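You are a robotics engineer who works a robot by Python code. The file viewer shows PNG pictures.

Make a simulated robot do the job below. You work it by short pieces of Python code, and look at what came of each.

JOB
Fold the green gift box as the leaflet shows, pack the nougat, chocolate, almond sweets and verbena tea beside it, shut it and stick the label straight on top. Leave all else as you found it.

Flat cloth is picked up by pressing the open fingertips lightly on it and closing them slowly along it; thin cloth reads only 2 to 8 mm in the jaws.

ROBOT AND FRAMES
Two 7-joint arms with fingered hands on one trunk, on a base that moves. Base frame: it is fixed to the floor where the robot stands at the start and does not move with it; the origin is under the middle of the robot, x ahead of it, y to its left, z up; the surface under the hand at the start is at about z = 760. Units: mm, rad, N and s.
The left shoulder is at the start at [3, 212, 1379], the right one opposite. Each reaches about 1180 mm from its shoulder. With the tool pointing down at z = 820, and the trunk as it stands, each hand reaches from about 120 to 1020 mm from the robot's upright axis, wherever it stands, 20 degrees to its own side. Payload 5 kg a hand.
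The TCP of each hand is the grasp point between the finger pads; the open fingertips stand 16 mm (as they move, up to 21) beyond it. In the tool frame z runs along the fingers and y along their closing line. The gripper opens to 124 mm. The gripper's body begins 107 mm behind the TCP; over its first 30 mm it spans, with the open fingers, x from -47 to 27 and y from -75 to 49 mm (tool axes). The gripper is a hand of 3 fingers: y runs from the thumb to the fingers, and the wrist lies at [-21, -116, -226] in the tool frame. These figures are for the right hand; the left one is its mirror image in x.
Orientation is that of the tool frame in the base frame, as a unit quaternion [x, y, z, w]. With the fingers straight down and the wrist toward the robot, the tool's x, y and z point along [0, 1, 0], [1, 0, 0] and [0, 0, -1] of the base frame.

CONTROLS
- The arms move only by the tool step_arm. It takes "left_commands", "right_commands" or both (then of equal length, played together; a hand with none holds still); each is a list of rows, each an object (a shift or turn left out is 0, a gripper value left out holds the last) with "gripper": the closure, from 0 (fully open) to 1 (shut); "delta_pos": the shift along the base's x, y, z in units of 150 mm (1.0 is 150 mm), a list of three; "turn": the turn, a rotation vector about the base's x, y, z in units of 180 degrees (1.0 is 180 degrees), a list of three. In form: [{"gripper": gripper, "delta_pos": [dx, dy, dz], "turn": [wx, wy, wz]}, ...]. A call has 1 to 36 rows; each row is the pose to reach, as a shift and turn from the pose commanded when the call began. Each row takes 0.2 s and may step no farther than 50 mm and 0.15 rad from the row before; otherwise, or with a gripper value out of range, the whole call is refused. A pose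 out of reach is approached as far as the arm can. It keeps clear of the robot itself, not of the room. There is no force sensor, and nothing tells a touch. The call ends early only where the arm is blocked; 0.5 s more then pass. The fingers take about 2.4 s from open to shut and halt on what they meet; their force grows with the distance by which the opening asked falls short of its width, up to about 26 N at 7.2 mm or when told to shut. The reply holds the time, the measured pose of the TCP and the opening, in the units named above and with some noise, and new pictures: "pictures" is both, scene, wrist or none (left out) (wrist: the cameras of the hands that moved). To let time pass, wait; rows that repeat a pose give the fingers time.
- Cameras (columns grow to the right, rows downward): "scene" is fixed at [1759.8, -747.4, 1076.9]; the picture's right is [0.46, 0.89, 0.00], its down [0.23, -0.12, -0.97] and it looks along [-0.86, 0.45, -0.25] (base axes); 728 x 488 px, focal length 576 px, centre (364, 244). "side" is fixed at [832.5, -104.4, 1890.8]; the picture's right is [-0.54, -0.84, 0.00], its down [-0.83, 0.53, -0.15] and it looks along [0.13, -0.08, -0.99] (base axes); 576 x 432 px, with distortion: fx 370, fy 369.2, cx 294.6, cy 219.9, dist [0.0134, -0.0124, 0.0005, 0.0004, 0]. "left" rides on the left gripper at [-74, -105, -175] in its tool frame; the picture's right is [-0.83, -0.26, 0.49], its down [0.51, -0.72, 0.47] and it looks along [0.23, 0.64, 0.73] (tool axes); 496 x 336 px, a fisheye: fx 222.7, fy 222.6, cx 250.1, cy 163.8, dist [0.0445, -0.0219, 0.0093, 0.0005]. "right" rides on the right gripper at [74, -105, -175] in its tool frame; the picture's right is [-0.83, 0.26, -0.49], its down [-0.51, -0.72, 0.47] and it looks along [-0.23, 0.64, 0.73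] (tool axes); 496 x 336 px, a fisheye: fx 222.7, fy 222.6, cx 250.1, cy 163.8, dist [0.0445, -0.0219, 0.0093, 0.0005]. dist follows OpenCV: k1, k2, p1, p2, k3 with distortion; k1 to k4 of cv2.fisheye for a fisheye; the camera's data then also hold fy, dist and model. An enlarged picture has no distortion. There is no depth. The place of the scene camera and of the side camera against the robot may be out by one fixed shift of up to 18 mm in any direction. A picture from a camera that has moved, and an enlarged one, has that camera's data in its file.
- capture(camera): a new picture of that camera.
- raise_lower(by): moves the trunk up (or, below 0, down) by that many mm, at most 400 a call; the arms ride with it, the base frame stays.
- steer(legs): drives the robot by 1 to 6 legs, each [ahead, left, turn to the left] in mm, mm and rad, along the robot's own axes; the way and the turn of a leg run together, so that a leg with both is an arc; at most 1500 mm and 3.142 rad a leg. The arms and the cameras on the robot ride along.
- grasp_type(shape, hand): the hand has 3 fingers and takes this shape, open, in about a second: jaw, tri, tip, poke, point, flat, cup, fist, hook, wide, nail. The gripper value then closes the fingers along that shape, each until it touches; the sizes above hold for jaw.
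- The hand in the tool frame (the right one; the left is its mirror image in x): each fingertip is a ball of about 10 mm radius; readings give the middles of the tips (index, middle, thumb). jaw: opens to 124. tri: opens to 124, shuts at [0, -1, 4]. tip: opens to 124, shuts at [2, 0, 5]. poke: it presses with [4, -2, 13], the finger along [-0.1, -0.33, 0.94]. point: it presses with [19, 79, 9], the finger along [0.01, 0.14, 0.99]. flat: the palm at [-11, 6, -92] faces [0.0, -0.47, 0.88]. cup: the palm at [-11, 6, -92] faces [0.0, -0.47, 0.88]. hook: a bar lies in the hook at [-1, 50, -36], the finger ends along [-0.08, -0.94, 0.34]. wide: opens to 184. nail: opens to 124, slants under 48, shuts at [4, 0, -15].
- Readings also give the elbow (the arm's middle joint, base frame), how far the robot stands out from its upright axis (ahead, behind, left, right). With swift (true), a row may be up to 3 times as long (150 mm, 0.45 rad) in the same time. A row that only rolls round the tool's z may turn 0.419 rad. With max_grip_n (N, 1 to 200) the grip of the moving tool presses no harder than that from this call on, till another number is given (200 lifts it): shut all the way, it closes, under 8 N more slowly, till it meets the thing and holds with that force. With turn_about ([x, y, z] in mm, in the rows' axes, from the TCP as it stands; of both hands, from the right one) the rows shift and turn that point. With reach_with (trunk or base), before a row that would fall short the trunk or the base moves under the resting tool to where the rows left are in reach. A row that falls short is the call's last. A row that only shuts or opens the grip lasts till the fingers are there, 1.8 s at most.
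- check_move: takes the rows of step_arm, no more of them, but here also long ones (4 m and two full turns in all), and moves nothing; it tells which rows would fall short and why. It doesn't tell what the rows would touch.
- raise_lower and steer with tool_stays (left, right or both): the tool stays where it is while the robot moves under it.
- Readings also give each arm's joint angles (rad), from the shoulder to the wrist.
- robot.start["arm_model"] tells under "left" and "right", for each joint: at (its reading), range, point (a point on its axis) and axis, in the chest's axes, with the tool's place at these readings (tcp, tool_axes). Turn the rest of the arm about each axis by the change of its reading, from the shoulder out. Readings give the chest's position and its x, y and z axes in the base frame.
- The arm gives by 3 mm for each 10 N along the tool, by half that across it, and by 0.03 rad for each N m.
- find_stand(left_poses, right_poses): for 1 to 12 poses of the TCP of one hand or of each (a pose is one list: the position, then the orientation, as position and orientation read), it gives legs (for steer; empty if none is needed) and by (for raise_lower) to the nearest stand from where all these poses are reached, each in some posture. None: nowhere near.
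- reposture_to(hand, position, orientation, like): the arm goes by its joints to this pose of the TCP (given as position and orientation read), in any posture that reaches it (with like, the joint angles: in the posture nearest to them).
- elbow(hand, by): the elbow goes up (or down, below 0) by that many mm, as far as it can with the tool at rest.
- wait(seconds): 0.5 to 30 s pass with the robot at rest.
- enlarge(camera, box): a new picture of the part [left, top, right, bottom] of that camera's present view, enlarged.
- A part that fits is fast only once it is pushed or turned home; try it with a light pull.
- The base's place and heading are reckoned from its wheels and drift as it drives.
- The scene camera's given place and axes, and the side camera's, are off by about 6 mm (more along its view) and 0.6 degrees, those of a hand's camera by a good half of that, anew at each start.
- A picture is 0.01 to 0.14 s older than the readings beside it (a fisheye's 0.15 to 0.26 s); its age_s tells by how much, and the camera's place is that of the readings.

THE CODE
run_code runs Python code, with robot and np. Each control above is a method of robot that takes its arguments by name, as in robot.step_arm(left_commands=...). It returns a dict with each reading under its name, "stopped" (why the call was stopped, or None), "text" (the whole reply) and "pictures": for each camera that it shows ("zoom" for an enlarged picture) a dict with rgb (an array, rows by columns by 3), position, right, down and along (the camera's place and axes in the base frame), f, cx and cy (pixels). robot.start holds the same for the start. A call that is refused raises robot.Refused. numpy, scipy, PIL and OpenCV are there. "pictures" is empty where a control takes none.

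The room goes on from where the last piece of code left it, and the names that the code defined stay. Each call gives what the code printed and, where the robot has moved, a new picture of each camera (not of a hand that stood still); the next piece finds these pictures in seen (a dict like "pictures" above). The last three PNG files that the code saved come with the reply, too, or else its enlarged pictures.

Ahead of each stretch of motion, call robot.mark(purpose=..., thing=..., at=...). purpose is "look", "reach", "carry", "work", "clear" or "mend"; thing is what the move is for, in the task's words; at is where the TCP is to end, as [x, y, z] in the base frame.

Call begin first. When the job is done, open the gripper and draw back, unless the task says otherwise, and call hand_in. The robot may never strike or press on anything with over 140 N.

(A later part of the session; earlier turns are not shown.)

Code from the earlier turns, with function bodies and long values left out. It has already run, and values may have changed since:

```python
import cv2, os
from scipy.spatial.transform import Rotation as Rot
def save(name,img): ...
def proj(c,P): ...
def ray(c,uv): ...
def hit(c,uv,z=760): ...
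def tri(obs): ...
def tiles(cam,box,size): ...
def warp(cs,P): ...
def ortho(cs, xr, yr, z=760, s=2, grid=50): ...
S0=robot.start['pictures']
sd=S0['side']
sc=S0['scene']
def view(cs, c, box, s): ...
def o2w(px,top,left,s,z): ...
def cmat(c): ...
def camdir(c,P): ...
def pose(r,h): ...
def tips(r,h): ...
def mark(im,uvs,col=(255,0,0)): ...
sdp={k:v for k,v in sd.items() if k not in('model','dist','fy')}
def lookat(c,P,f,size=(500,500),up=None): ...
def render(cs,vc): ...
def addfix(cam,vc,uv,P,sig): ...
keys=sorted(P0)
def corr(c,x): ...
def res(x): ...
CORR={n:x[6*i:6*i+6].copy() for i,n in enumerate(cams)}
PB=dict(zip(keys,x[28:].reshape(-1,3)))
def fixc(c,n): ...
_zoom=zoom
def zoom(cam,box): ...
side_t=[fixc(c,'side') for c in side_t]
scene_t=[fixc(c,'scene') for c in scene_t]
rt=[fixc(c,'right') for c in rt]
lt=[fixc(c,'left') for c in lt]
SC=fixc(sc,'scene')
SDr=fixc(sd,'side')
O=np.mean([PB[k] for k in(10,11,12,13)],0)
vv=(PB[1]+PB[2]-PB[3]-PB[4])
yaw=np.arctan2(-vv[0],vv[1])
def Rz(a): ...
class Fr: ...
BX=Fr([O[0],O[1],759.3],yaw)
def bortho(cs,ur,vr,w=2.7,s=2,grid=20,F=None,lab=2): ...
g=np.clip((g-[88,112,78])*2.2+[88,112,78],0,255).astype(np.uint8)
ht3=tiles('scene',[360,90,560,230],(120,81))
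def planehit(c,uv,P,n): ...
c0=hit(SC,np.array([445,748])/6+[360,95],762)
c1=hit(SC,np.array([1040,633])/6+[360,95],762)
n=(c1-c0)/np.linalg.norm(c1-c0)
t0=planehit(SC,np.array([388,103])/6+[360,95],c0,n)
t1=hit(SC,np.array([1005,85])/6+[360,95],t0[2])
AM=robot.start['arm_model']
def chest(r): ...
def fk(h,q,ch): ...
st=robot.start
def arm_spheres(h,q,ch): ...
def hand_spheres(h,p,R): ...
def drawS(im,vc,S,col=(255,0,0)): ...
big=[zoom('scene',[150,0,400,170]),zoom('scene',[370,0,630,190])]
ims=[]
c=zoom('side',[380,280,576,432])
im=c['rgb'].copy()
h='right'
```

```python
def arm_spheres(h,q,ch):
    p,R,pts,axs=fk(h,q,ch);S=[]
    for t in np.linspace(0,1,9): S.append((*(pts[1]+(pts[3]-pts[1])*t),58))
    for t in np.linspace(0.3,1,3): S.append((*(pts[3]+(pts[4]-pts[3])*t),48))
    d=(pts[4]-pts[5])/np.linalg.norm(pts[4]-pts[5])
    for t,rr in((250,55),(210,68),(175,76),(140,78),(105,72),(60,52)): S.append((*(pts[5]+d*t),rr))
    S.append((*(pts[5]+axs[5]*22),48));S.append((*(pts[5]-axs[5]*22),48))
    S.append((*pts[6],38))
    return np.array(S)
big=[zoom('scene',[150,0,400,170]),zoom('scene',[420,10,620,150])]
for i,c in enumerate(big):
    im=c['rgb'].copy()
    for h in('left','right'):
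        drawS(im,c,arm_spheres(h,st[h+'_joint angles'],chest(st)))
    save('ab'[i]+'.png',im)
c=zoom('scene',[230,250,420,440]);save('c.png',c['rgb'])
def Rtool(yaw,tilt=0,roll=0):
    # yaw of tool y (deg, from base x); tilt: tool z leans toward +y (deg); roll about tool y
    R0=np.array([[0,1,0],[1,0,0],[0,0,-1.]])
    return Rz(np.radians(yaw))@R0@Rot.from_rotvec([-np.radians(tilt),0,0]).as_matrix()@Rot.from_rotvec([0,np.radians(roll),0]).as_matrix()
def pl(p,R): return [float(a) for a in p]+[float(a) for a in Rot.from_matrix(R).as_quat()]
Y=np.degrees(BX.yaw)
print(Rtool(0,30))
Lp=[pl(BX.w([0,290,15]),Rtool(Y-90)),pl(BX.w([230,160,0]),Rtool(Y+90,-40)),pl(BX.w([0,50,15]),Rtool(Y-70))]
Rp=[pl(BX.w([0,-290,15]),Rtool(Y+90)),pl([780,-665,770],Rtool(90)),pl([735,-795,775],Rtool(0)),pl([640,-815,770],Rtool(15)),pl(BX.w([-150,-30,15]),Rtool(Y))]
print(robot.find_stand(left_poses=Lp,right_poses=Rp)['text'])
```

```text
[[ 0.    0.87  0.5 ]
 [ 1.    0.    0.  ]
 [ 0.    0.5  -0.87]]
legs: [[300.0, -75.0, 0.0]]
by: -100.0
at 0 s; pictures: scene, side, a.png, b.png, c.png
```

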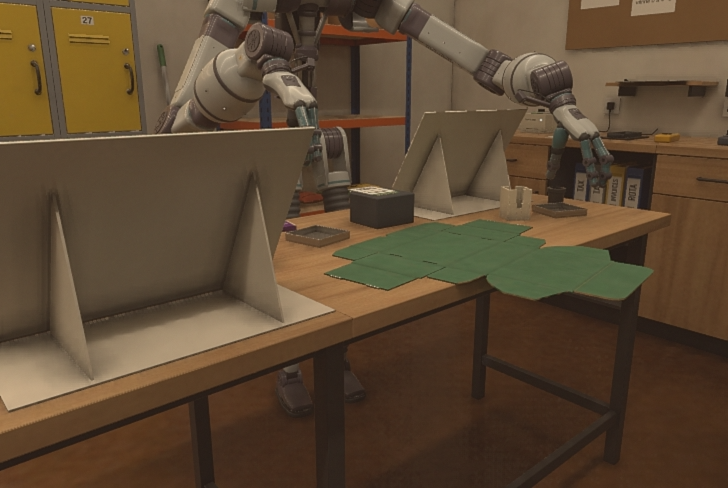

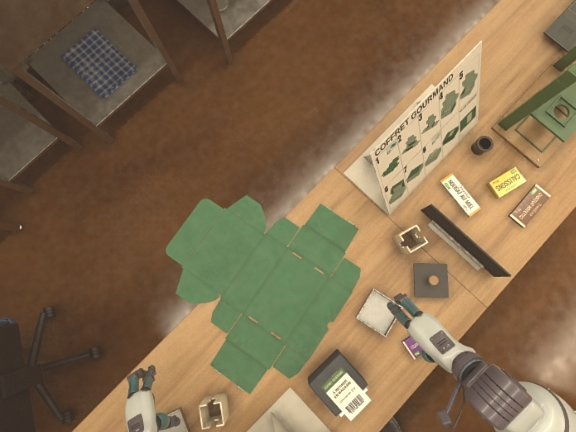

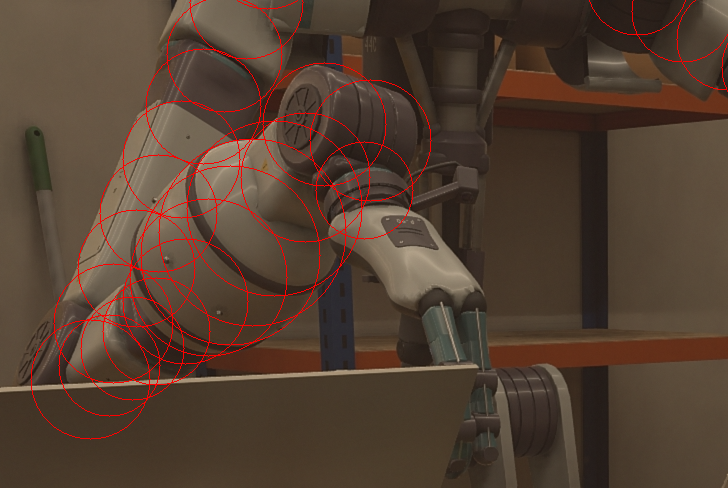

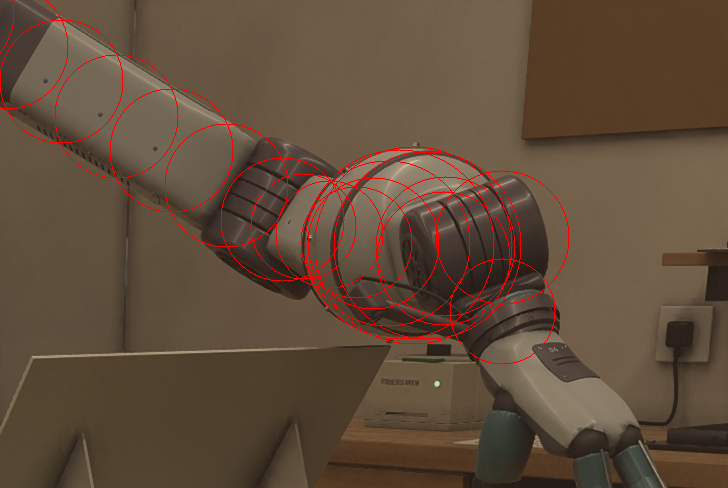

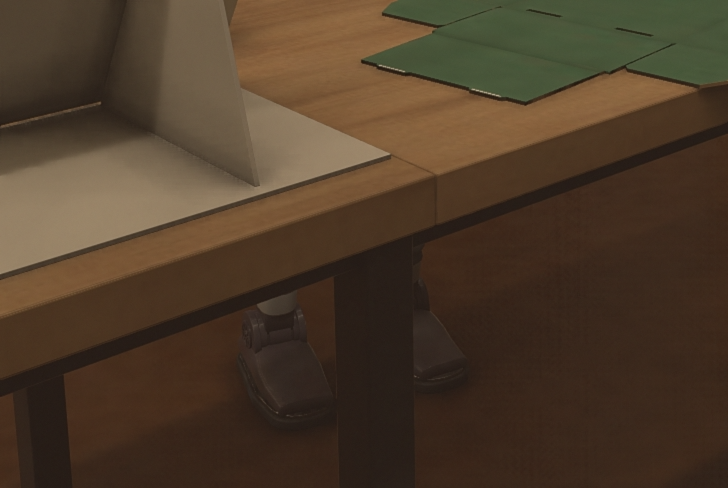

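```python
ZT=759.3
def obox(c,half,R): return (np.array(c,float),np.array(half,float),R)
def board(b0,b1,t0,th=4):
    b0,b1,t0=map(lambda a:np.array(a,float),(b0,b1,t0));e=b1-b0;L=np.linalg.norm(e);e/=L
    f=t0-b0;f-=e*(f@e);H=np.linalg.norm(f);f/=H
    return obox(b0+e*L/2+f*H/2,(L/2,H/2,th),np.stack([e,f,np.cross(e,f)],1))
OB={}
OB['lstand']=board((425,43,ZT),(346,445,ZT),(552,68,1025))
OB['lfin1']=obox((500,145,ZT+70),(70,3,70),Rz(.195));OB['lfin2']=obox((452,390,ZT+70),(70,3,70),Rz(.195))
OB['leaflet']=board((855,-450,ZT),(950,-860,ZT),(995,-417,1024))
OB['disp']=obox((548,-45,ZT+39),(68,65,39),Rz(.18))
OB['lcup']=obox((665,280,ZT+39),(34,34,39),Rz(-.4))
OB['rcup']=obox((757,-449,ZT+39),(34,34,39),Rz(0))
OB['tray']=obox((630,-255,ZT+11),(50,50,11),Rz(.42))
OB['knob']=obox((622,-440,ZT+20),(50,50,20),Rz(.95))
OB['div']=obox((672,-572,ZT+45),(148,14,45),Rz(.22))
OB['tube']=obox((878,-812,ZT+35),(26,26,35),Rz(0))
OB['press']=obox((840,-1030,ZT+90),(100,130,90),Rz(.22))
OB['ltray']=obox((675,410,ZT+12),(50,50,12),Rz(-.15))
n13=np.array([.974,.227,0]);OB['table']=obox(n13*644+np.array([-.227,.974,0])*-500+[0,0,ZT-20],(307,1200,20),Rz(.229))
def clear(S,skip=()):
    best=(1e9,None)
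    for n,(c,hf,R) in OB.items():
        if n in skip: continue
        d=np.abs((S[:,:3]-c)@R)-hf
        dd=np.linalg.norm(np.maximum(d,0),axis=1)+np.minimum(d.max(1),0)-S[:,3]
        if dd.min()<best[0]: best=(round(float(dd.min())),n)
    return best
def sdist(A,B): return float((np.linalg.norm(A[:,None,:3]-B[None,:,:3],axis=2)-A[:,None,3]-B[None,:,3]).min())
def swivel(h,pts):
    s,e,w=pts[1],pts[3],pts[5];a=(w-s)/np.linalg.norm(w-s)
    dn=np.array([0,0,-1.]);dn-=a*(dn@a);dn/=np.linalg.norm(dn);out=np.cross(a,dn)*(1 if h=='left' else -1)
    return np.degrees(np.arctan2((e-s)@out,(e-s)@dn))
def ik(h,p,R,ch,q0,sw=None,it=60):
    q=np.array(q0,float);rg=np.array(AM[h]['range'])
    for i in range(it):
        pp,RR,pts,axs=fk(h,q,ch)
        e=np.r_[(p-pp)/300,Rot.from_matrix(R@RR.T).as_rotvec()]
        J=np.vstack([np.cross(axs,pp-pts).T/300,axs.T])
        if sw is not None:
            s0=swivel(h,pts);Js=np.zeros(7)
            for j in range(4):
                Rj=Rot.from_rotvec(axs[j]*1e-3).as_matrix();p2=pts.copy();p2[j+1:]=(pts[j+1:]-pts[j])@Rj.T+pts[j];Js[j]=np.radians(swivel(h,p2)-s0)/1e-3
            J=np.vstack([J,Js*.3]);e=np.r_[e,np.radians(sw-s0)*.3]
        if np.abs(e).max()<3e-4:break
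        dq=J.T@np.linalg.solve(J@J.T+1e-3*np.eye(len(e)),e);dq*=min(1,.3/np.abs(dq).max())
        q=np.clip(q+dq,rg[:,0]+.02,rg[:,1]-.02)
    return q,np.linalg.norm(e[:3])*300+np.linalg.norm(e[3:6])*100
def chest_at(x,y,hd):
    c,C=chest(st);R=Rz(hd);return R@(c-[-2.5,-2.8,0])+[x,y,0],R@C
for h in('left','right'):
    print(h,swivel(h,fk(h,st[h+'_joint angles'],chest(st))[2]),clear(arm_spheres(h,st[h+'_joint angles'],chest(st))))
KP=[('left','hold',BX.w([10,70,15]),Rtool(Y-70)),('left','sideflap',BX.w([0,265,10]),Rtool(Y-90,10)),('left','squeeze',BX.w([0,118,30]),Rtool(Y-90)),
('left','lid0',BX.w([270,130,30]),Rtool(Y+90,-60)),('left','lid1',BX.w([0,130,190]),Rtool(Y+0,0,0)),('left','ear',BX.w([-90,165,50]),Rtool(Y-70)),
('right','front',BX.w([-140,-35,10]),Rtool(Y)),('right','side',BX.w([-55,-200,10]),Rtool(Y+10)),('right','squeeze',BX.w([0,-118,30]),Rtool(Y+90)),
('right','nougat',np.array([780,-665,775]),Rtool(90)),('right','cal',np.array([735,-795,775]),Rtool(0)),('right','choc',np.array([640,-815,770]),Rtool(15)),('right','tea',np.array([498,-312,770]),Rtool(0)),
('right','label',np.array([455,-55,838]),Rtool(10,75))]
for stand in[(200,-300,.23),(200,-300,.35),(170,-170,.23)]:
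    ch=chest_at(*stand);print(stand)
    for h,n,p,R in KP:
        o=[]
        for sw in(40,70,100,125):
            q,e=ik(h,p,R,ch,st[h+'_joint angles'],sw)
            o.append(('X%d'%e) if e>3 else '%s'%(clear(np.vstack([arm_spheres(h,q,ch),hand_spheres(h,p,R)]),('table',)),))
        print('  ',h,n,o)
```

```text
left 67.68555807888782 (8, 'lstand')
right 32.54357053077794 (258, 'table')
(200, -300, 0.23)
   left hold ["(-59, 'lstand')", "(-48, 'lstand')", "(22, 'lstand')", "(66, 'lstand')"]
   left sideflap ["(-62, 'lstand')", "(-71, 'lstand')", "(-33, 'lstand')", 'X15']
   left squeeze ["(-51, 'lstand')", "(-34, 'lstand')", "(35, 'lstand')", "(80, 'lstand')"]
   left lid0 ['X20', 'X114', 'X35', 'X83']
   left lid1 ["(0, 'lstand')", "(55, 'lstand')", "(117, 'lstand')", "(115, 'lstand')"]
   left ear ["(-57, 'lstand')", "(-52, 'lstand')", "(-17, 'lstand')", "(-13, 'lstand')"]
   right front ["(54, 'disp')", "(54, 'disp')", "(54, 'disp')", "(54, 'disp')"]
   right side ["(62, 'div')", "(100, 'rcup')", "(100, 'rcup')", "(100, 'rcup')"]
   right squeeze ["(79, 'leaflet')", "(66, 'leaflet')", "(65, 'leaflet')", "(75, 'leaflet')"]
   right nougat ["(40, 'div')", "(40, 'div')", "(40, 'div')", "(40, 'div')"]
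   right cal ["(60, 'tube')", "(60, 'tube')", "(60, 'tube')", "(60, 'tube')"]
   right choc ["(93, 'press')", "(93, 'press')", "(93, 'press')", 'X177']
   right tea ["(70, 'tray')", "(70, 'tray')", "(70, 'tray')", 'X116']
   right label ['X29', 'X182', 'X235', 'X223']
(200, -300, 0.35)
   left hold ["(-62, 'lstand')", "(-50, 'lstand')", "(17, 'lstand')", "(61, 'lstand')"]
   left sideflap ["(-60, 'lstand')", "(-72, 'lstand')", "(-34, 'lstand')", 'X20']
   left squeeze ["(-55, 'lstand')", "(-34, 'lstand')", "(31, 'lstand')", "(75, 'lstand')"]
   left lid0 ['X220', 'X277', 'X233', 'X217']
   left lid1 ["(4, 'lstand')", "(57, 'lstand')", "(116, 'lstand')", "(115, 'lstand')"]
   left ear ["(-57, 'lstand')", "(-51, 'lstand')", "(-17, 'lstand')", "(-13, 'lstand')"]
   right front ["(54, 'disp')", "(54, 'disp')", "(54, 'disp')", "(54, 'disp')"]
   right side ["(59, 'div')", "(100, 'rcup')", "(100, 'rcup')", "(100, 'rcup')"]
   right squeeze ["(75, 'leaflet')", "(60, 'leaflet')", "(59, 'leaflet')", "(71, 'leaflet')"]
   right nougat ["(40, 'div')", "(40, 'div')", "(40, 'div')", "(40, 'div')"]
   right cal ["(60, 'tube')", "(60, 'tube')", "(60, 'tube')", 'X387']
   right choc ["(93, 'press')", "(93, 'press')", "(93, 'press')", 'X227']
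   right tea ["(70, 'tray')", "(70, 'tray')", "(70, 'tray')", 'X126']
   right label ['X52', 'X217', 'X266', 'X213']
(170, -170, 0.23)
   left hold ["(-57, 'lstand')", "(-29, 'lstand')", "(43, 'lstand')", "(81, 'lstand')"]
   left sideflap ["(-67, 'lstand')", "(-62, 'lstand')", "(-21, 'lstand')", 'X30']
   left squeeze ["(-54, 'lstand')", "(-19, 'lstand')", "(54, 'lstand')", "(95, 'lstand')"]
   left lid0 ['X121', 'X161', 'X41', 'X7']
   left lid1 ["(-7, 'lstand')", "(58, 'lstand')", "(116, 'lstand')", "(115, 'lstand')"]
   left ear ["(-67, 'lstand')", "(-54, 'lstand')", "(-13, 'lstand')", "(-13, 'lstand')"]
   right front ["(54, 'disp')", "(54, 'disp')", "(54, 'disp')", "(54, 'disp')"]
   right side ["(81, 'rcup')", "(100, 'rcup')", "(100, 'rcup')", "(100, 'rcup')"]
   right squeeze ["(96, 'leaflet')", "(83, 'leaflet')", "(81, 'leaflet')", "(88, 'leaflet')"]
   right nougat ["(40, 'div')", "(40, 'div')", "(40, 'div')", "(40, 'div')"]
   right cal ["(60, 'tube')", "(60, 'tube')", "(60, 'tube')", "(60, 'tube')"]
   right choc ["(93, 'press')", "(93, 'press')", "(93, 'press')", 'X51']
   right tea ["(70, 'tray')", "(70, 'tray')", "(70, 'tray')", 'X16']
   right label ['X33', 'X217', 'X380', 'X227']
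at 0 s; pictures: none, as the robot has not moved
```

```python
QH={'left':np.array([1.4,1.3,-1.6,1.4,0.3,-0.3,0.5]),'right':np.array([1.0,1.0,-1.0,1.5,0.5,-0.7,0.4])}
def ev(h,p,R,ch,sws=(60,90,110,130)):
    o=[]
    for sw in sws:
        q,e=ik(h,p,R,ch,QH[h],sw)
        o.append('   X' if e>3 else '%4d'%(clear(np.vstack([arm_spheres(h,q,ch),hand_spheres(h,p,R)]),('table',))[0]))
    return ''.join(o)
KL=[('hold',BX.w([10,60,15]),Rtool(Y-60,-10)),('holdN',BX.w([10,60,15]),Rtool(Y,-10)),('flap',BX.w([30,265,10]),Rtool(Y-100,5)),('flapB',BX.w([45,250,10]),Rtool(Y-20,-15)),('squeeze',BX.w([0,118,30]),Rtool(Y-90)),('earF',BX.w([-90,165,50]),Rtool(Y-90,-20))]
print([k[0] for k in KL])
for y in(-100,-200,-300,-400,-500,-600):
  for hd in(.23,.5):
    x=(140-0.227*y)/.974
    ch=chest_at(x,y,hd)
    print(int(x),y,hd,' | '.join(ev('left',p,R,ch) for n,p,R in KL))
```

```text
['hold', 'holdN', 'flap', 'flapB', 'squeeze', 'earF']
167 -100 0.23  -30  60  92 112 |  -38  42  69  91 |  -49  14  18   X |  -53  21  56  56 |  -44  48  85  98 |  -39  11  11  11
167 -100 0.5  -32  43  75  94 |  -40  25  53  75 |  -58   5  18   X |  -57  11  48  56 |  -38  34  69  94 |  -39  11  11  11
190 -200 0.23  -40  44  82 106 |  -49  28  61  88 |  -54  -1  18   X |  -68   4  47  56 |  -51  29  71  98 |  -48  11  11  11
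190 -200 0.5  -42  30  66  90 |  -53  14  47  73 |  -47  -5  18   X |  -64  -2  37  56 |  -46  20  58  86 |  -47  11  11  11
213 -300 0.23  -55  25  67  97 |  -62  10  49  80 |  -48  -9  18   X |  -63  -9  34  56 |  -51  14  56  89 |  -50  10  11  11
213 -300 0.5  -48  17  55  83 |  -68   0  38  68 |  -47 -10  18   X |  -64 -11  27  56 |  -53  10  46  77 |  -44   8  11  11
236 -400 0.23  -59  11  52  85 |  -62  -7  35  71 |  -46 -11  18  18 |  -70 -15  23  55 |  -61   4  43  77 |  -50   3  11  11
236 -400 0.5  -58   5  43  73 |  -57 -12  28  62 |  -33  -7  17   X |  -64 -16  18  46 |  -54   1  36  66 |  -47   2  11  11
260 -500 0.23  -65  -1  40  73 |  -37 -17  26  62 |  -25  -1  18  18 |  -66 -18  16  45 |  -58  -3  34  66 |  -48   0  11  11
260 -500 0.5  -57  -4  33  63 |  -28 -15  24  57 |    X   X   X   X |  -58 -17  12  36 |  -48  -3  28  56 |  -44   0  11  11
283 -600 0.23  -35  -7  31  63 |   -3  -8  26  59 |    X   X   X   X |  -54 -16  12  36 |  -47  -3  27  56 |  -44   0  11  11
283 -600 0.5  -23  -3  27  56 |    5   1  28  58 |    X   X   X   X |  -41 -13   9  26 |  -33   0  22  45 |  -39   1  11  11
at 0 s; pictures: none, as the robot has not moved
```

```python
from scipy.interpolate import PchipInterpolator
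from scipy.spatial.transform import Slerp
LAST=dict(robot.start)
CMD={}
def sync(hs=('left','right')):
    for h in hs:
        p,R=pose(LAST,h);CMD[h]=[p,R,CMD[h][2] if h in CMD else 0.0]
sync()
def upd(r,show=True):
    for k,v in r.items():
        if k not in('pictures',): LAST[k]=v
    if show: status()
    return r
def status():
    r=LAST
    if r.get('stopped'): print('STOPPED',r['stopped'])
    for h in('left','right'):
        p,R=pose(r,h);q=r[h+'_joint angles'];ch=chest(r)
        er=np.degrees(Rot.from_matrix(R@CMD[h][1].T).as_rotvec())
        print(h,r[h+'_shape'],'tcp(box)',BX.b(p),'err',(p-CMD[h][0])@BX.R,er@BX.R,'open',r[h+'_opening'],'sw %.0f'%swivel(h,fk(h,q,ch)[2]),clear(np.vstack([arm_spheres(h,q,ch),hand_spheres(h,p,R)]),('table',)))
        print('    tips(tool)',r[h+'_fingertips'],'box',BX.b(tips(r,h)).round(1).tolist(),'q',q)
def path(h,wps,step=40,astep=0.13,smooth=True,start=None):
    # wps: list of (p,R,g); None keeps the value before
    cur=list(start or CMD[h]);W=[cur]
    for w in wps:
        w=list(w)+[None]*(3-len(w));cur=[cur[i] if w[i] is None else w[i] for i in range(3)];W.append(cur)
    P=np.array([w[0] for w in W],float);Rs=Rot.from_matrix([w[1] for w in W]);G=np.array([w[2] for w in W],float)
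    d=[max(np.linalg.norm(P[i+1]-P[i])/step,(Rs[i+1]*Rs[i].inv()).magnitude()/astep,abs(G[i+1]-G[i])/0.085,1e-3) for i in range(len(W)-1)]
    t=np.r_[0,np.cumsum(d)];n=max(1,int(np.ceil(t[-1]-1e-6)))
    while True:
        ts=np.linspace(0,t[-1],n+1)
        pp=PchipInterpolator(t,P)(ts) if smooth and len(W)>2 else np.stack([np.interp(ts,t,P[:,i]) for i in range(3)],1)
        rr=Slerp(t,Rs)(np.clip(ts,0,t[-1]));gg=np.interp(ts,t,G)
        if np.linalg.norm(np.diff(pp,axis=0),axis=1).max()<48 and (rr[1:]*rr[:-1].inv()).magnitude().max()<.145:break
        n+=1
    return [[pp[i],rr[i].as_matrix(),float(gg[i])] for i in range(1,n+1)]
def cmds(h,rows,c=None):
    c=c or CMD[h]
    return [dict(gripper=float(np.clip(g,0,1)),delta_pos=[float(a) for a in (p-c[0])/150],turn=[float(a) for a in Rot.from_matrix(R@c[1].T).as_rotvec()/np.pi]) for p,R,g in rows]
def run(left=None,right=None,show=True,**kw):
    rows={h:list(v) for h,v in(('left',left),('right',right)) if v}
    n=max(len(v) for v in rows.values())
    for v in rows.values(): v+=[v[-1]]*(n-len(v))
    k=int(np.ceil(n/36));m=int(np.ceil(n/k))
    for i in range(0,n,m):
        r=robot.step_arm(**{h+'_commands':cmds(h,v[i:i+m]) for h,v in rows.items()},**kw)
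        for h,v in rows.items(): CMD[h]=list(v[i:i+m][-1])
        upd(r,False)
        if r['stopped']: print(r['text']);break
    if show: status()
    return r
def chk(left=None,right=None):
    rows={h:list(v) for h,v in(('left',left),('right',right)) if v}
    n=max(len(v) for v in rows.values())
    for v in rows.values(): v+=[v[-1]]*(n-len(v))
    idx=np.unique(np.linspace(0,n-1,min(n,36)).round().astype(int))
    print('check:',robot.check_move(**{h+'_commands':cmds(h,[v[i] for i in idx]) for h,v in rows.items()})['text'])
def mk(purpose,thing,at): robot.mark(purpose=purpose,thing=thing,at=[float(a) for a in at])
rows=path('left',[(np.array([770,330,960.]),Rtool(-12,-3)),(np.array([690,150,1070.]),Rtool(-50,-10))])
chk(left=rows)
mk('reach','green gift box',rows[-1][0])
r=run(left=rows)
print(r['text'])
```

```text
check: every row is in reach
left fingertips at the last pose, as now bent (base frame): [[727.0, 91.0, 1055.0], [747.0, 107.0, 1054.0], [644.0, 204.0, 1082.0]]
left jaw tcp(box) [-37.52 241.75 313.5 ] err [0.71 1.66 2.8 ] [0.13 0.   0.14] open 123.6 sw 63 (151, 'lstand')
    tips(tool) [[-9.0, 71.0, 4.4], [15.8, 71.5, 5.4], [-0.1, -72.0, 1.5]] box [[-25.9, 173.0, 296.7], [-2.1, 180.0, 295.6], [-58.4, 309.7, 324.7]] q [1.14, 0.717, -0.93, 1.705, 1.223, -1.393, -0.07]
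right jaw tcp(box) [-297.68 -110.99  186.8 ] err [0.14 0.59 0.2 ] [0. 0. 0.] open 123.7 sw 33 (221, 'knob')
    tips(tool) [[9.1, 71.5, 4.3], [-16.4, 72.7, 4.6], [0.2, -72.3, 3.0]] box [[-228.3, -130.6, 182.6], [-237.2, -154.6, 182.3], [-364.1, -82.5, 183.7]] q [0.279, 0.503, -0.14, 2.096, 0.367, -1.513, 0.356]
time: 2.5
left_position: [690.0, 151.8, 1072.8]
left_orientation: [0.936, 0.342, -0.03, -0.083]
left_opening: 123.6
left_shape: jaw
left_fingertips: [[-9.0, 71.0, 4.4], [15.8, 71.5, 5.4], [-0.1, -72.0, 1.5]]
left_joint angles: [1.14, 0.717, -0.93, 1.705, 1.223, -1.393, -0.07]
left_elbow: [338.6, 507.5, 1201.8]
right_position: [589.4, -274.8, 946.1]
right_orientation: [0.707, 0.708, 0.0, 0.001]
right_opening: 123.7
right_shape: jaw
right_fingertips: [[9.1, 71.5, 4.3], [-16.4, 72.7, 4.6], [0.2, -72.3, 3.0]]
right_joint angles: [0.279, 0.503, -0.14, 2.096, 0.367, -1.513, 0.356]
right_elbow: [104.9, -435.8, 968.3]
left joints allow a turn about the tool's z of: [2.793, -2.967]
trunk travel left (down, up): [-563.0, 0.0]
robot x, y, heading: [-2.5, -2.8, 0.0]
stands out: [778.0, 260.0, 602.0, 524.0]
chest position: [-17.7, 1.5, 1381.4]
chest axes: [[0.9935, 0.0, -0.1141], [-0.0001, 1.0, -0.0006], [0.1141, 0.0006, 0.9935]]
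at 2 s; pictures: scene, left, side
```

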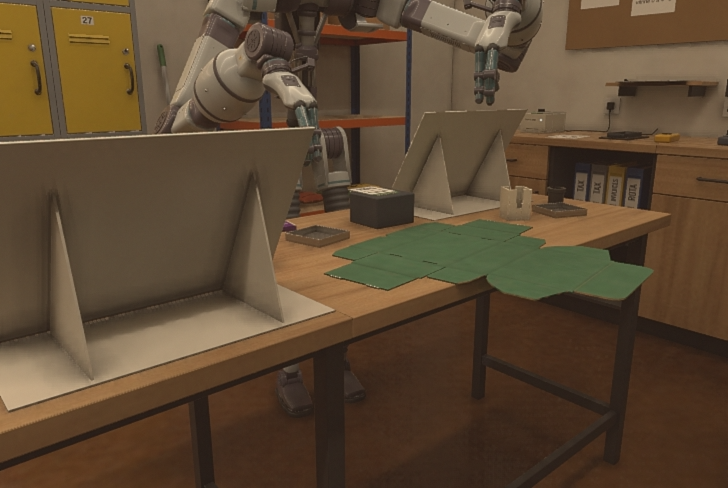

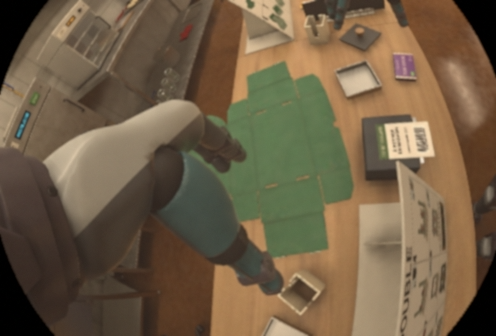

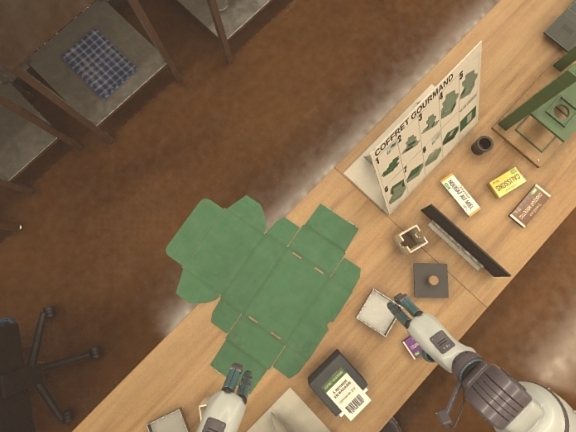

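```python
z=zoom('left',[385,160,470,336]);z=zoom('left',[355,105,440,190])
print(robot.capture(camera='left')['text'])
```

```text
taken
at 2 s; pictures: 148_zoom.png, 149_zoom.png
```

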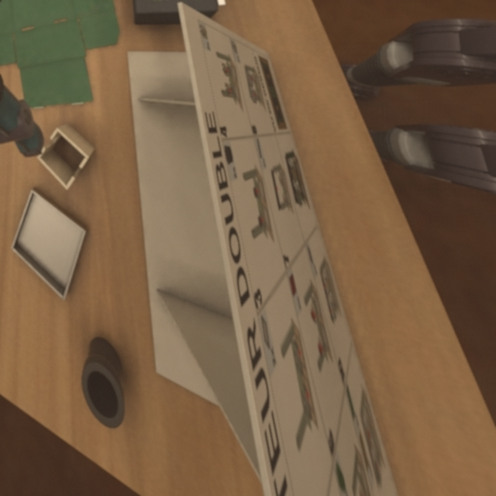

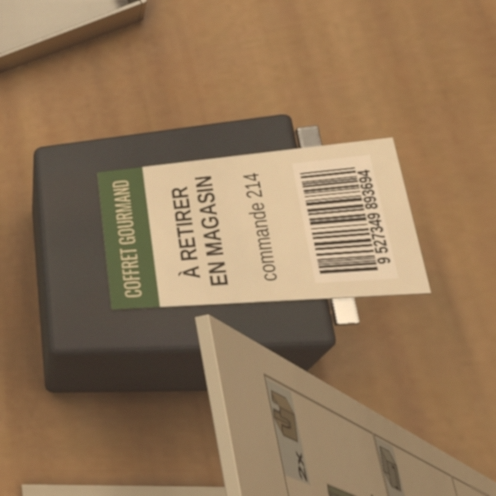

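```python
mk('reach','green gift box',[820,135,1072])
r=robot.steer(legs=[[162,-187,0.23]]);upd(r,False);sync();status();print(r['robot x, y, heading'],r['stopped'])
p,R=pose(LAST,'left');ch=chest(LAST)
for sw in(100,110,120,130):
    q,e=ik('left',p,R,ch,LAST['left_joint angles'],sw);print(sw,q,e,fk('left',q,ch)[2][3],LAST['left_elbow'])
q,e=ik('left',p,R,ch,LAST['left_joint angles'],118)
by=fk('left',q,ch)[2][3][2]-LAST['left_elbow'][2]
r=robot.elbow(hand='left',by=float(by));upd(r);print(by,r['text'])
```

```text
left jaw tcp(box) [ 74.78 183.63 312.4 ] err [0. 0. 0.] [0. 0. 0.] open 123.6 sw 63 (138, 'lstand')
    tips(tool) [[-9.0, 71.0, 4.4], [15.8, 71.5, 5.4], [-0.1, -72.0, 1.5]] box [[102.3, 119.6, 295.8], [123.8, 132.0, 294.6], [38.4, 244.8, 323.4]] q [1.138, 0.717, -0.93, 1.705, 1.225, -1.393, -0.07]
right jaw tcp(box) [ -94.25 -220.99  187.3 ] err [0. 0. 0.] [0. 0. 0.] open 123.7 sw 33 (125, 'div')
    tips(tool) [[9.1, 71.5, 4.3], [-16.4, 72.7, 4.6], [0.2, -72.3, 3.0]] box [[-22.2, -223.8, 183.0], [-25.2, -249.2, 182.7], [-165.5, -208.9, 184.3]] q [0.279, 0.503, -0.14, 2.096, 0.367, -1.513, 0.356]
[181.2, -167.3, 0.24] None
100 [ 1.77  0.81 -1.82  1.71  1.6  -0.9   0.02] 0.0005306986900627082 [ 401.24  436.64 1399.93] [389.5, 401.6, 1202.2]
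110 [ 1.93  0.76 -2.06  1.71  1.72 -0.77  0.  ] 0.000529293948344646 [ 410.14  423.94 1453.89] [389.5, 401.6, 1202.2]
120 [ 2.07  0.69 -2.28  1.71  1.86 -0.63 -0.04] 0.06623519445809942 [ 420.98  402.32 1504.47] [389.5, 401.6, 1202.2]
130 [ 2.18  0.6  -2.46  1.71  2.05 -0.51 -0.14] 0.025446575493654425 [ 433.56  372.32 1550.19] [389.5, 401.6, 1202.2]
left jaw tcp(box) [ 76.35 183.73 314.7 ] err [1.56 0.09 2.3 ] [0. 0. 0.] open 123.6 sw 118 (267, 'lstand')
    tips(tool) [[-9.0, 71.0, 4.4], [15.8, 71.5, 5.4], [-0.1, -72.0, 1.5]] box [[103.9, 119.7, 298.1], [125.4, 132.0, 296.9], [39.9, 244.9, 325.7]] q [2.053, 0.709, -2.234, 1.705, 1.834, -0.665, -0.035]
right jaw tcp(box) [ -94.39 -220.82  186.9 ] err [-0.14  0.17 -0.4 ] [0.05 0.16 0.  ] open 123.7 sw 33 (125, 'div')
    tips(tool) [[9.1, 71.5, 4.3], [-16.4, 72.7, 4.6], [0.2, -72.3, 3.0]] box [[-22.4, -223.6, 182.5], [-25.4, -249.0, 182.1], [-165.7, -208.7, 184.1]] q [0.279, 0.503, -0.141, 2.096, 0.367, -1.513, 0.356]
292.49777780402655 time: 8.3
left_position: [817.5, 143.2, 1074.0]
left_orientation: [0.888, 0.451, -0.041, -0.077]
left_opening: 123.6
left_shape: jaw
left_fingertips: [[-9.0, 71.0, 4.4], [15.8, 71.5, 5.4], [-0.1, -72.0, 1.5]]
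left_joint angles: [2.053, 0.709, -2.234, 1.705, 1.834, -0.665, -0.035]
left_elbow: [420.3, 406.4, 1493.7]
right_position: [819.5, -295.9, 946.2]
right_orientation: [0.618, 0.786, 0.0, -0.002]
right_opening: 123.7
right_shape: jaw
right_fingertips: [[9.1, 71.5, 4.3], [-16.4, 72.7, 4.6], [0.2, -72.3, 3.0]]
right_joint angles: [0.279, 0.503, -0.141, 2.096, 0.367, -1.513, 0.356]
right_elbow: [390.6, -568.3, 969.9]
trunk travel left (down, up): [-564.0, -1.0]
robot x, y, heading: [181.2, -167.3, 0.24]
stands out: [778.0, 260.0, 599.0, 524.0]
chest position: [163.9, -171.2, 1382.2]
chest axes: [[0.9653, 0.2352, -0.1135], [-0.2368, 0.9716, -0.0001], [0.1102, 0.027, 0.9935]]
at 8 s; pictures: scene, right, left, side
```

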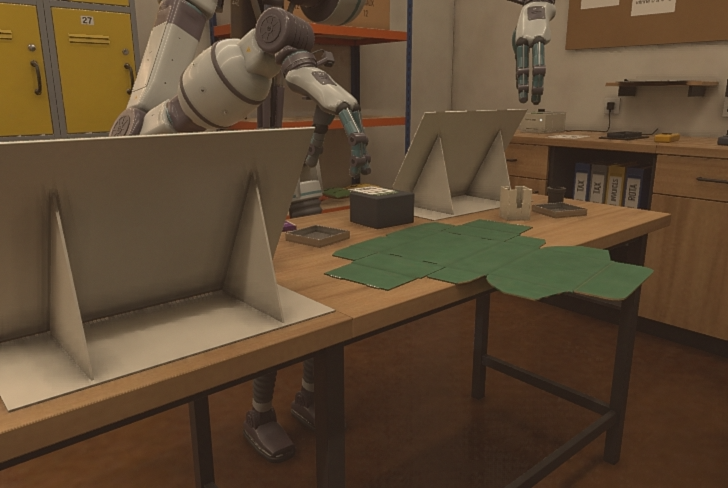

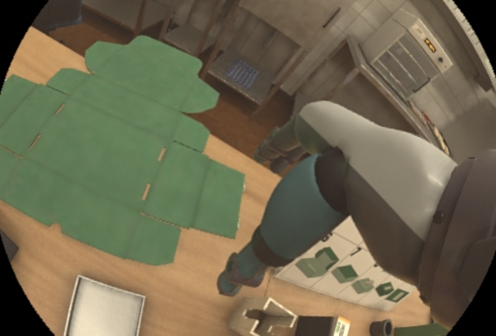

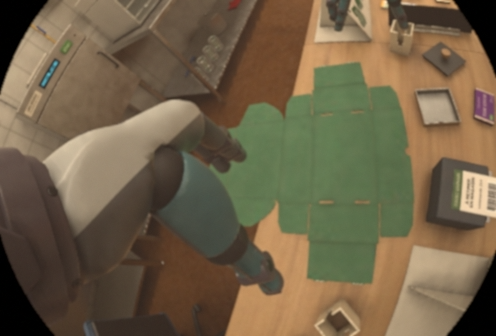

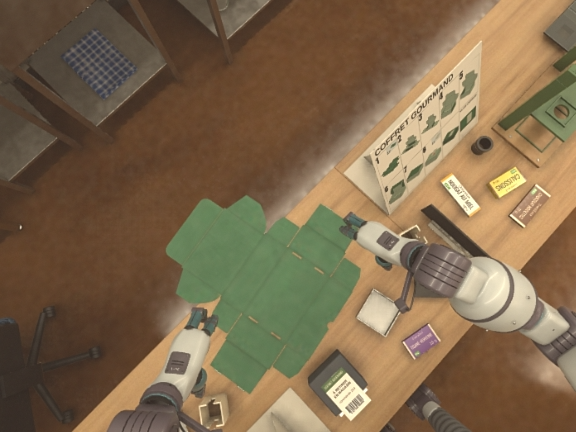

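```python
print(seen['scene']['position'],seen['side']['position'])
TH=2.7
def mir(P): return [(a,-b) for a,b in P]
earB=[(80,118),(80,185),(85,190),(139,190),(152,165),(155.5,118)]
dust=[(161,110),(163,122),(170,138),(183,152),(200,166),(223.5,181.7),(275,181.7),(301,110)]
PAN={ # name: parent, hinge point (u,v), axis (u,v) such that + folds up, polygon
'base':(None,None,None,[(-77,-121),(-77,121),(77,121),(77,-121)]),
'F':('base',(-77,0),(0,1),[(-77,-118),(-157.3,-118),(-157.3,-10),(-150,-7),(-147,0),(-150,7),(-157.3,10),(-157.3,118),(-77,118)]),
'B':('base',(77,0),(0,-1),[(77,-118),(158,-118),(158,118),(77,118)]),
'lid':('B',(158,0),(0,-1),[(158,-110),(308,-110),(308,110),(158,110)]),
'tuck':('lid',(308,0),(0,-1),[(308,-105),(362,-105),(376,-99),(382.5,-85),(382.5,85),(376,99),(362,105),(308,105)])}
for sgn,nm in((1,'L'),(-1,'R')):
    f=(lambda P:P) if sgn==1 else mir
    PAN['eB'+nm]=('B',(0,118*sgn),(sgn,0),f(earB))
    PAN['eF'+nm]=('F',(0,118*sgn),(sgn,0),f([(-a,b) for a,b in earB]))
    PAN['d'+nm]=('lid',(0,110*sgn),(sgn,0),f(dust))
    PAN['S'+nm]=('base',(0,121*sgn),(sgn,0),f([(-77.5,121),(-77.5,202.5),(77.5,202.5),(77.5,121)]))
    PAN['sp'+nm]=('S'+nm,(0,202.5*sgn),(sgn,0),f([(-74,202.5),(-74,208.5),(74,208.5),(74,202.5)]))
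    PAN['I'+nm]=('sp'+nm,(0,208.5*sgn),(sgn,0),f([(-73.7,208.5),(-70.6,287.5),(-54,287.5),(-53,290.5),(-28,290.5),(-27,287.5),(27,287.5),(28,290.5),(53,290.5),(54,287.5),(70.6,287.5),(73.7,208.5)]))
def boxT(ang):
    T={}
    for n,(par,hp,ax,poly) in PAN.items():
        if par is None: T[n]=(np.eye(3),np.zeros(3));continue
        R0,t0=T[par];hp=np.array([*hp,TH/2]);R=Rot.from_rotvec(np.array([*ax,0])*np.radians(ang.get(n,0))).as_matrix()
        T[n]=(R0@R,R0@(hp-R@hp)+t0)
    return T
def bpt(n,uvw,ang):
    R,t=boxT(ang)[n];return np.asarray(uvw,float)@R.T+t
def polys(ang,F=None,w=TH):
    F=F or BX;T=boxT(ang)
    return {n:F.w(np.array([(a,b,w) for a,b in PAN[n][3]])@T[n][0].T+T[n][1]) for n in PAN}
def overlay(im,vc,ang,F=None,col=(255,60,60),only=None,w=TH):
    im=im.copy()
    for n,P in polys(ang,F,w).items():
        if only and n not in only: continue
        Q=np.concatenate([np.linspace(P[i],P[(i+1)%len(P)],8) for i in range(len(P))])
        if (((Q-vc['position'])@vc['along'])<5).any() and vc.get('model')!='fisheye': continue
        cv2.polylines(im,[(proj(vc,Q)*16).astype(np.int32)],True,col,1,cv2.LINE_AA,4)
    return im
def boverlay(im,ur,vr,s,ang,col=(255,60,60)):
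    for n,P in polys(ang).items():
        b=BX.b(P);cv2.polylines(im,[(np.stack([(vr[1]-b[:,1])*s,(ur[1]-b[:,0])*s],1)*16).astype(np.int32)],True,col,1,cv2.LINE_AA,4)
    return im
rt2=tiles('right',[0,30,260,280],(100,84));lt2=tiles('left',[200,55,430,295],(84,84))
for nm,ts in(('a',rt2),('b',lt2)):
    save(nm+'.png',boverlay(bortho(ts,(-180,200),(-310,310),s=2.5,grid=0),(-180,200),(-310,310),2.5,{}))
```

```text
[1759.8 -747.4 1076.9] [ 832.5 -104.4 1890.8]
at 8 s; pictures: a.png, b.png
```

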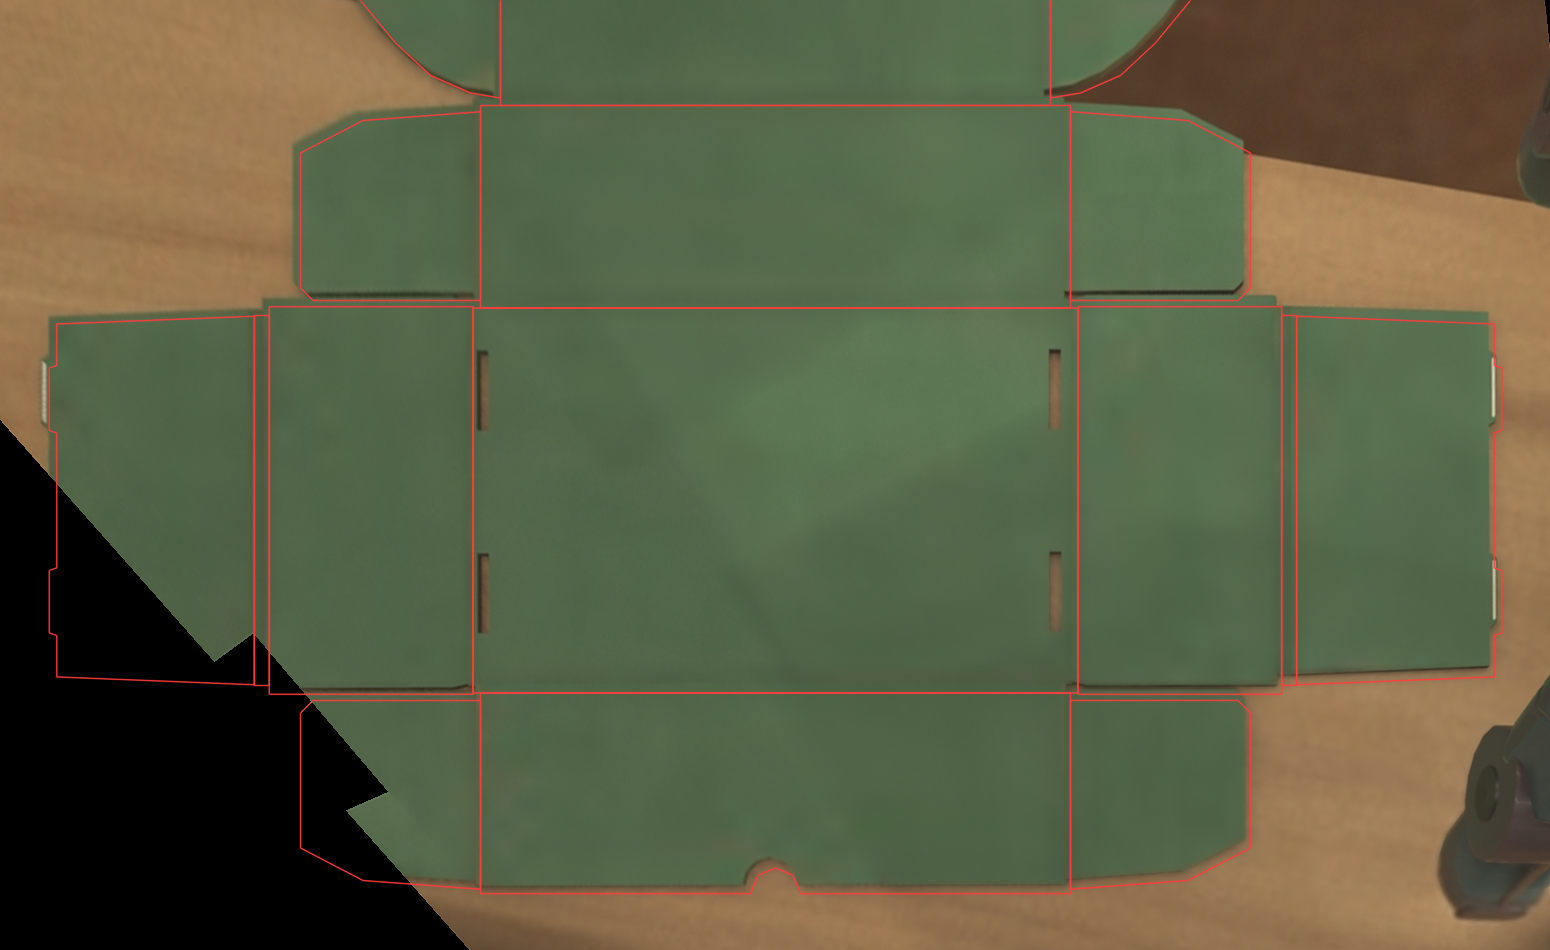

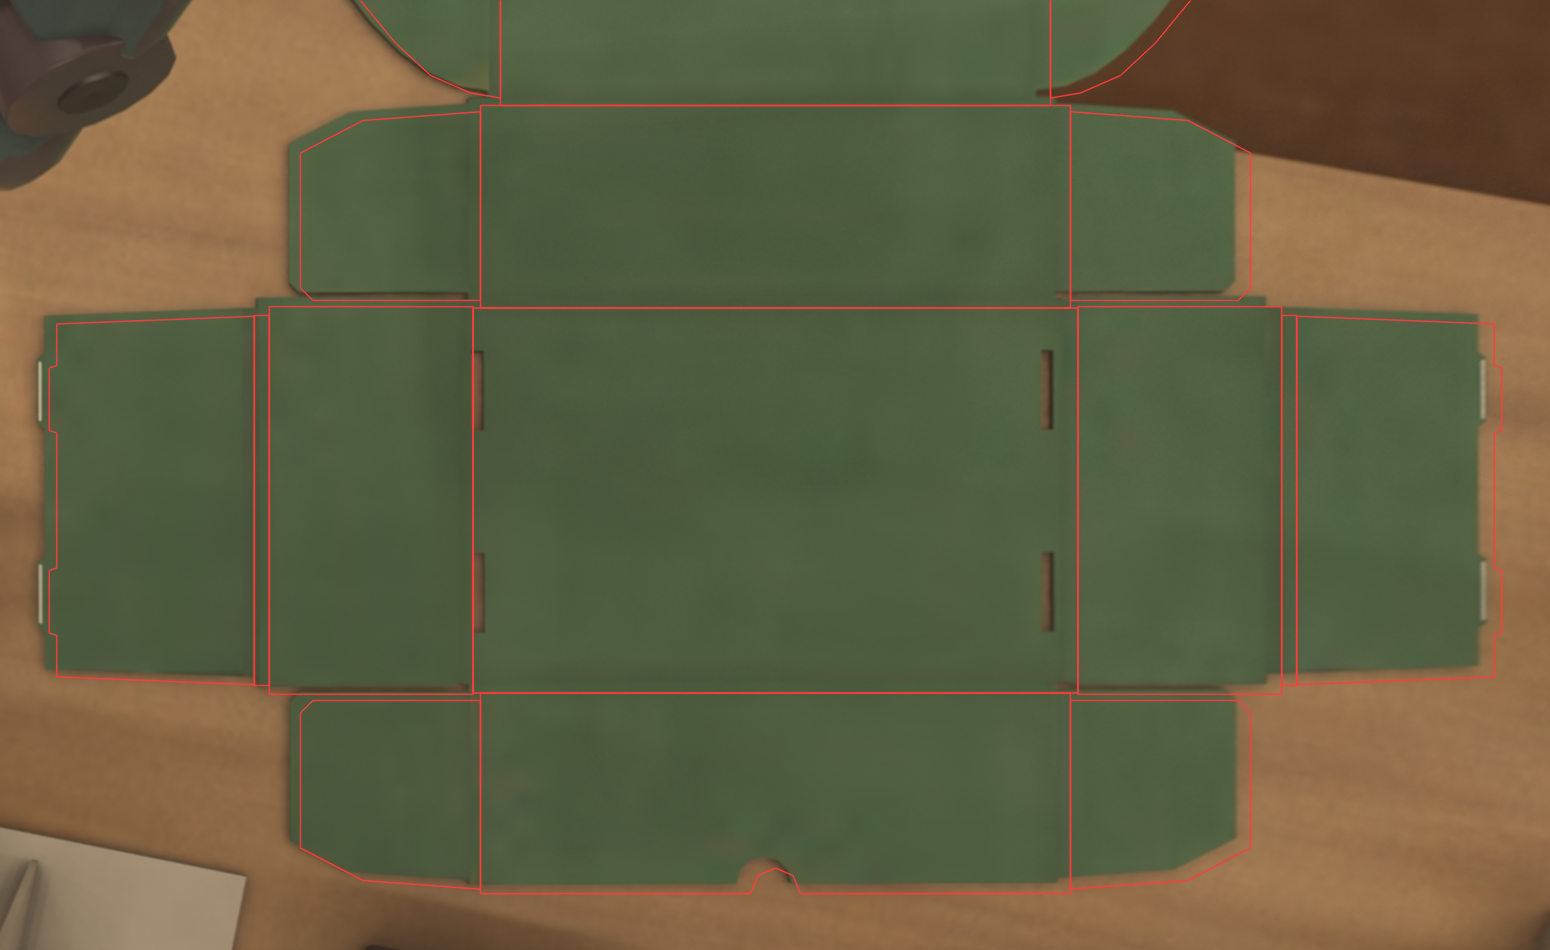

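```python
DRIFT=[np.eye(3),np.zeros(3)]
def apply_drift(du,dv,dyaw):
    global BX,Y
    O2=BX.w([du,dv,0]);R=Rz(np.radians(dyaw));t=O2-R@BX.O
    DRIFT[1]=R@DRIFT[1]+t;DRIFT[0]=R@DRIFT[0]
    for n,(c,hf,Rb) in list(OB.items()): OB[n]=(R@c+t,hf,R@Rb)
    BX=Fr(O2,BX.yaw+np.radians(dyaw));Y=np.degrees(BX.yaw)
def fixc(c,n):
    d=corr(c,CORR[n])
    if n in('side','scene'):
        R,t=DRIFT;d['position']=R@d['position']+t
        for k in('right','down','along'): d[k]=R@d[k]
    return d
apply_drift(3.5,3.2,0.13)
def CAM(n):
    if n in('side','scene'): return fixc({k:v for k,v in S0[n].items() if k!='rgb'},n)
    return fixc(robot.capture(camera=n)['pictures'][n],n)
def shot(n,P,rad,size=800,up=(0,0,1)):
    # picture from camera n, aimed at P (base frame), rad mm to each side
    c=CAM(n);P=np.asarray(P,float);d=np.linalg.norm(P-c['position'])
    if n=='side': up=BX.R[:,0]
    sz=(size,size) if np.isscalar(size) else size
    vc=lookat(c,P,sz[0]/2*d/rad,sz,up=up if n in('side','scene') else None)
    W,H={'side':(576,432),'scene':(728,488)}.get(n,(496,336))
    e=np.array([c['position']+ray(vc,(a,b))*1000 for a in np.linspace(0,sz[0],5) for b in np.linspace(0,sz[1],5)])
    uv=proj(c,e);lo=np.clip(uv.min(0)-2,0,[W,H]);hi=np.clip(uv.max(0)+2,0,[W,H])
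    ts=np.array({'side':(96,72),'scene':(120,81)}.get(n,(84,84)));k=max(1,(vc['f']/c['f'])**-1*5);ts=np.minimum((ts*k).astype(int),[W,H])
    lo=np.minimum(lo,np.array([W,H])-ts).astype(int);hi=np.maximum(np.ceil(hi),lo+ts).astype(int)
    cs=tiles(n,[*lo,*hi],ts)
    vc['rgb']=render(cs,vc);vc['tiles']=cs
    return vc
def tipS(h): return np.c_[tips(LAST,h),np.full(3,10.)]
def both_clear(L,Rr,swl=118,swr=None):
    ch=chest(LAST);ql=LAST['left_joint angles'];qr=LAST['right_joint angles'];n=max(len(L or []),len(Rr or []));out=[]
    swr=swr or swivel('right',fk('right',qr,ch)[2])
    for i in range(n):
        a=L[min(i,len(L)-1)] if L else CMD['left'];b=Rr[min(i,len(Rr)-1)] if Rr else CMD['right']
        ql,e1=ik('left',a[0],a[1],ch,ql,swl);qr,e2=ik('right',b[0],b[1],ch,qr,swr)
        A=np.vstack([arm_spheres('left',ql,ch),hand_spheres('left',a[0],a[1])]);B=np.vstack([arm_spheres('right',qr,ch),hand_spheres('right',b[0],b[1])])
        out.append((clear(A),clear(B),round(sdist(A,B)),round(e1),round(e2)))
    print('min clear L',min(o[0] for o in out),'R',min(o[1] for o in out),'between',min(o[2] for o in out),'ik err',max(o[3] for o in out),max(o[4] for o in out))
    return out
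mk('reach','green gift box: front wall',BX.w([-135,-35,35]))
r=robot.grasp_type(shape='nail',hand='right');upd(r)
L=path('left',[(BX.w([30,100,170]),Rtool(Y-65,-4),0.4),(BX.w([15,70,45]),Rtool(Y-65,0),0.65)])
Rr=path('right',[(BX.w([-128,-90,110]),Rtool(Y,4),0.4),(BX.w([-140,-35,35]),Rtool(Y,8),0.72)])
both_clear(L,Rr);chk(L,Rr)
n=int(len(L)*0.6)
r=run(L[:n],Rr[:n])
```

```text
left jaw tcp(box) [ 73.27 180.14 315.  ] err [ 1.58 -0.13  2.6 ] [0. 0. 0.] open 123.6 sw 118 (265, 'lstand')
    tips(tool) [[-9.0, 71.0, 4.4], [15.8, 71.5, 5.4], [-0.1, -72.0, 1.5]] box [[100.7, 116.0, 298.4], [122.2, 128.3, 297.2], [37.0, 241.4, 326.0]] q [2.053, 0.71, -2.232, 1.705, 1.833, -0.665, -0.033]
right nail tcp(box) [ -98.25 -223.97  187.3 ] err [0. 0. 0.] [0. 0. 0.] open 119.1 sw 33 (126, 'div')
    tips(tool) [[1.2, 67.3, 4.3], [-13.4, -4.2, -51.8], [0.2, -72.3, 3.0]] box [[-31.7, -234.0, 183.0], [-104.7, -236.6, 239.1], [-169.5, -211.7, 184.3]] q [0.279, 0.503, -0.141, 2.096, 0.367, -1.513, 0.356]
min clear L (85, 'lstand') R (59, 'disp') between 116 ik err 0 0
check: every row is in reach
left fingertips at the last pose, as now bent (base frame): [[855.0, -35.0, 801.0], [873.0, -17.0, 800.0], [755.0, 67.0, 803.0]]
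right fingertips at the last pose, as now bent (base frame): [[768.0, -111.0, 800.0], [702.0, -155.0, 845.0], [642.0, -167.0, 783.0]]
left jaw tcp(box) [ 38.61 108.18 193.3 ] err [ 3.86 -1.17 -1.49] [-0.1  -0.17  0.08] open 82.9 sw 115 (158, 'lstand')
    tips(tool) [[-8.3, 51.5, 4.4], [15.4, 50.8, 4.9], [-0.3, -51.9, 3.8]] box [[53.5, 58.7, 184.6], [74.4, 69.8, 184.2], [15.6, 154.8, 193.8]] q [1.803, 0.642, -2.159, 1.707, 1.52, -0.487, 0.136]
right nail tcp(box) [-123.11 -111.17  125.7 ] err [ 0.49 -1.19 -1.04] [-0.04 -0.1  -0.32] open 83.9 sw 29 (148, 'div')
    tips(tool) [[0.5, 51.6, 4.8], [-12.2, -4.2, -56.7], [-0.2, -53.1, 4.0]] box [[-71.3, -112.7, 123.9], [-131.0, -123.1, 182.1], [-175.9, -109.3, 118.6]] q [0.161, 0.421, -0.3, 2.147, 0.209, -1.363, 0.36]
at 11 s; pictures: scene, right, left, side
```

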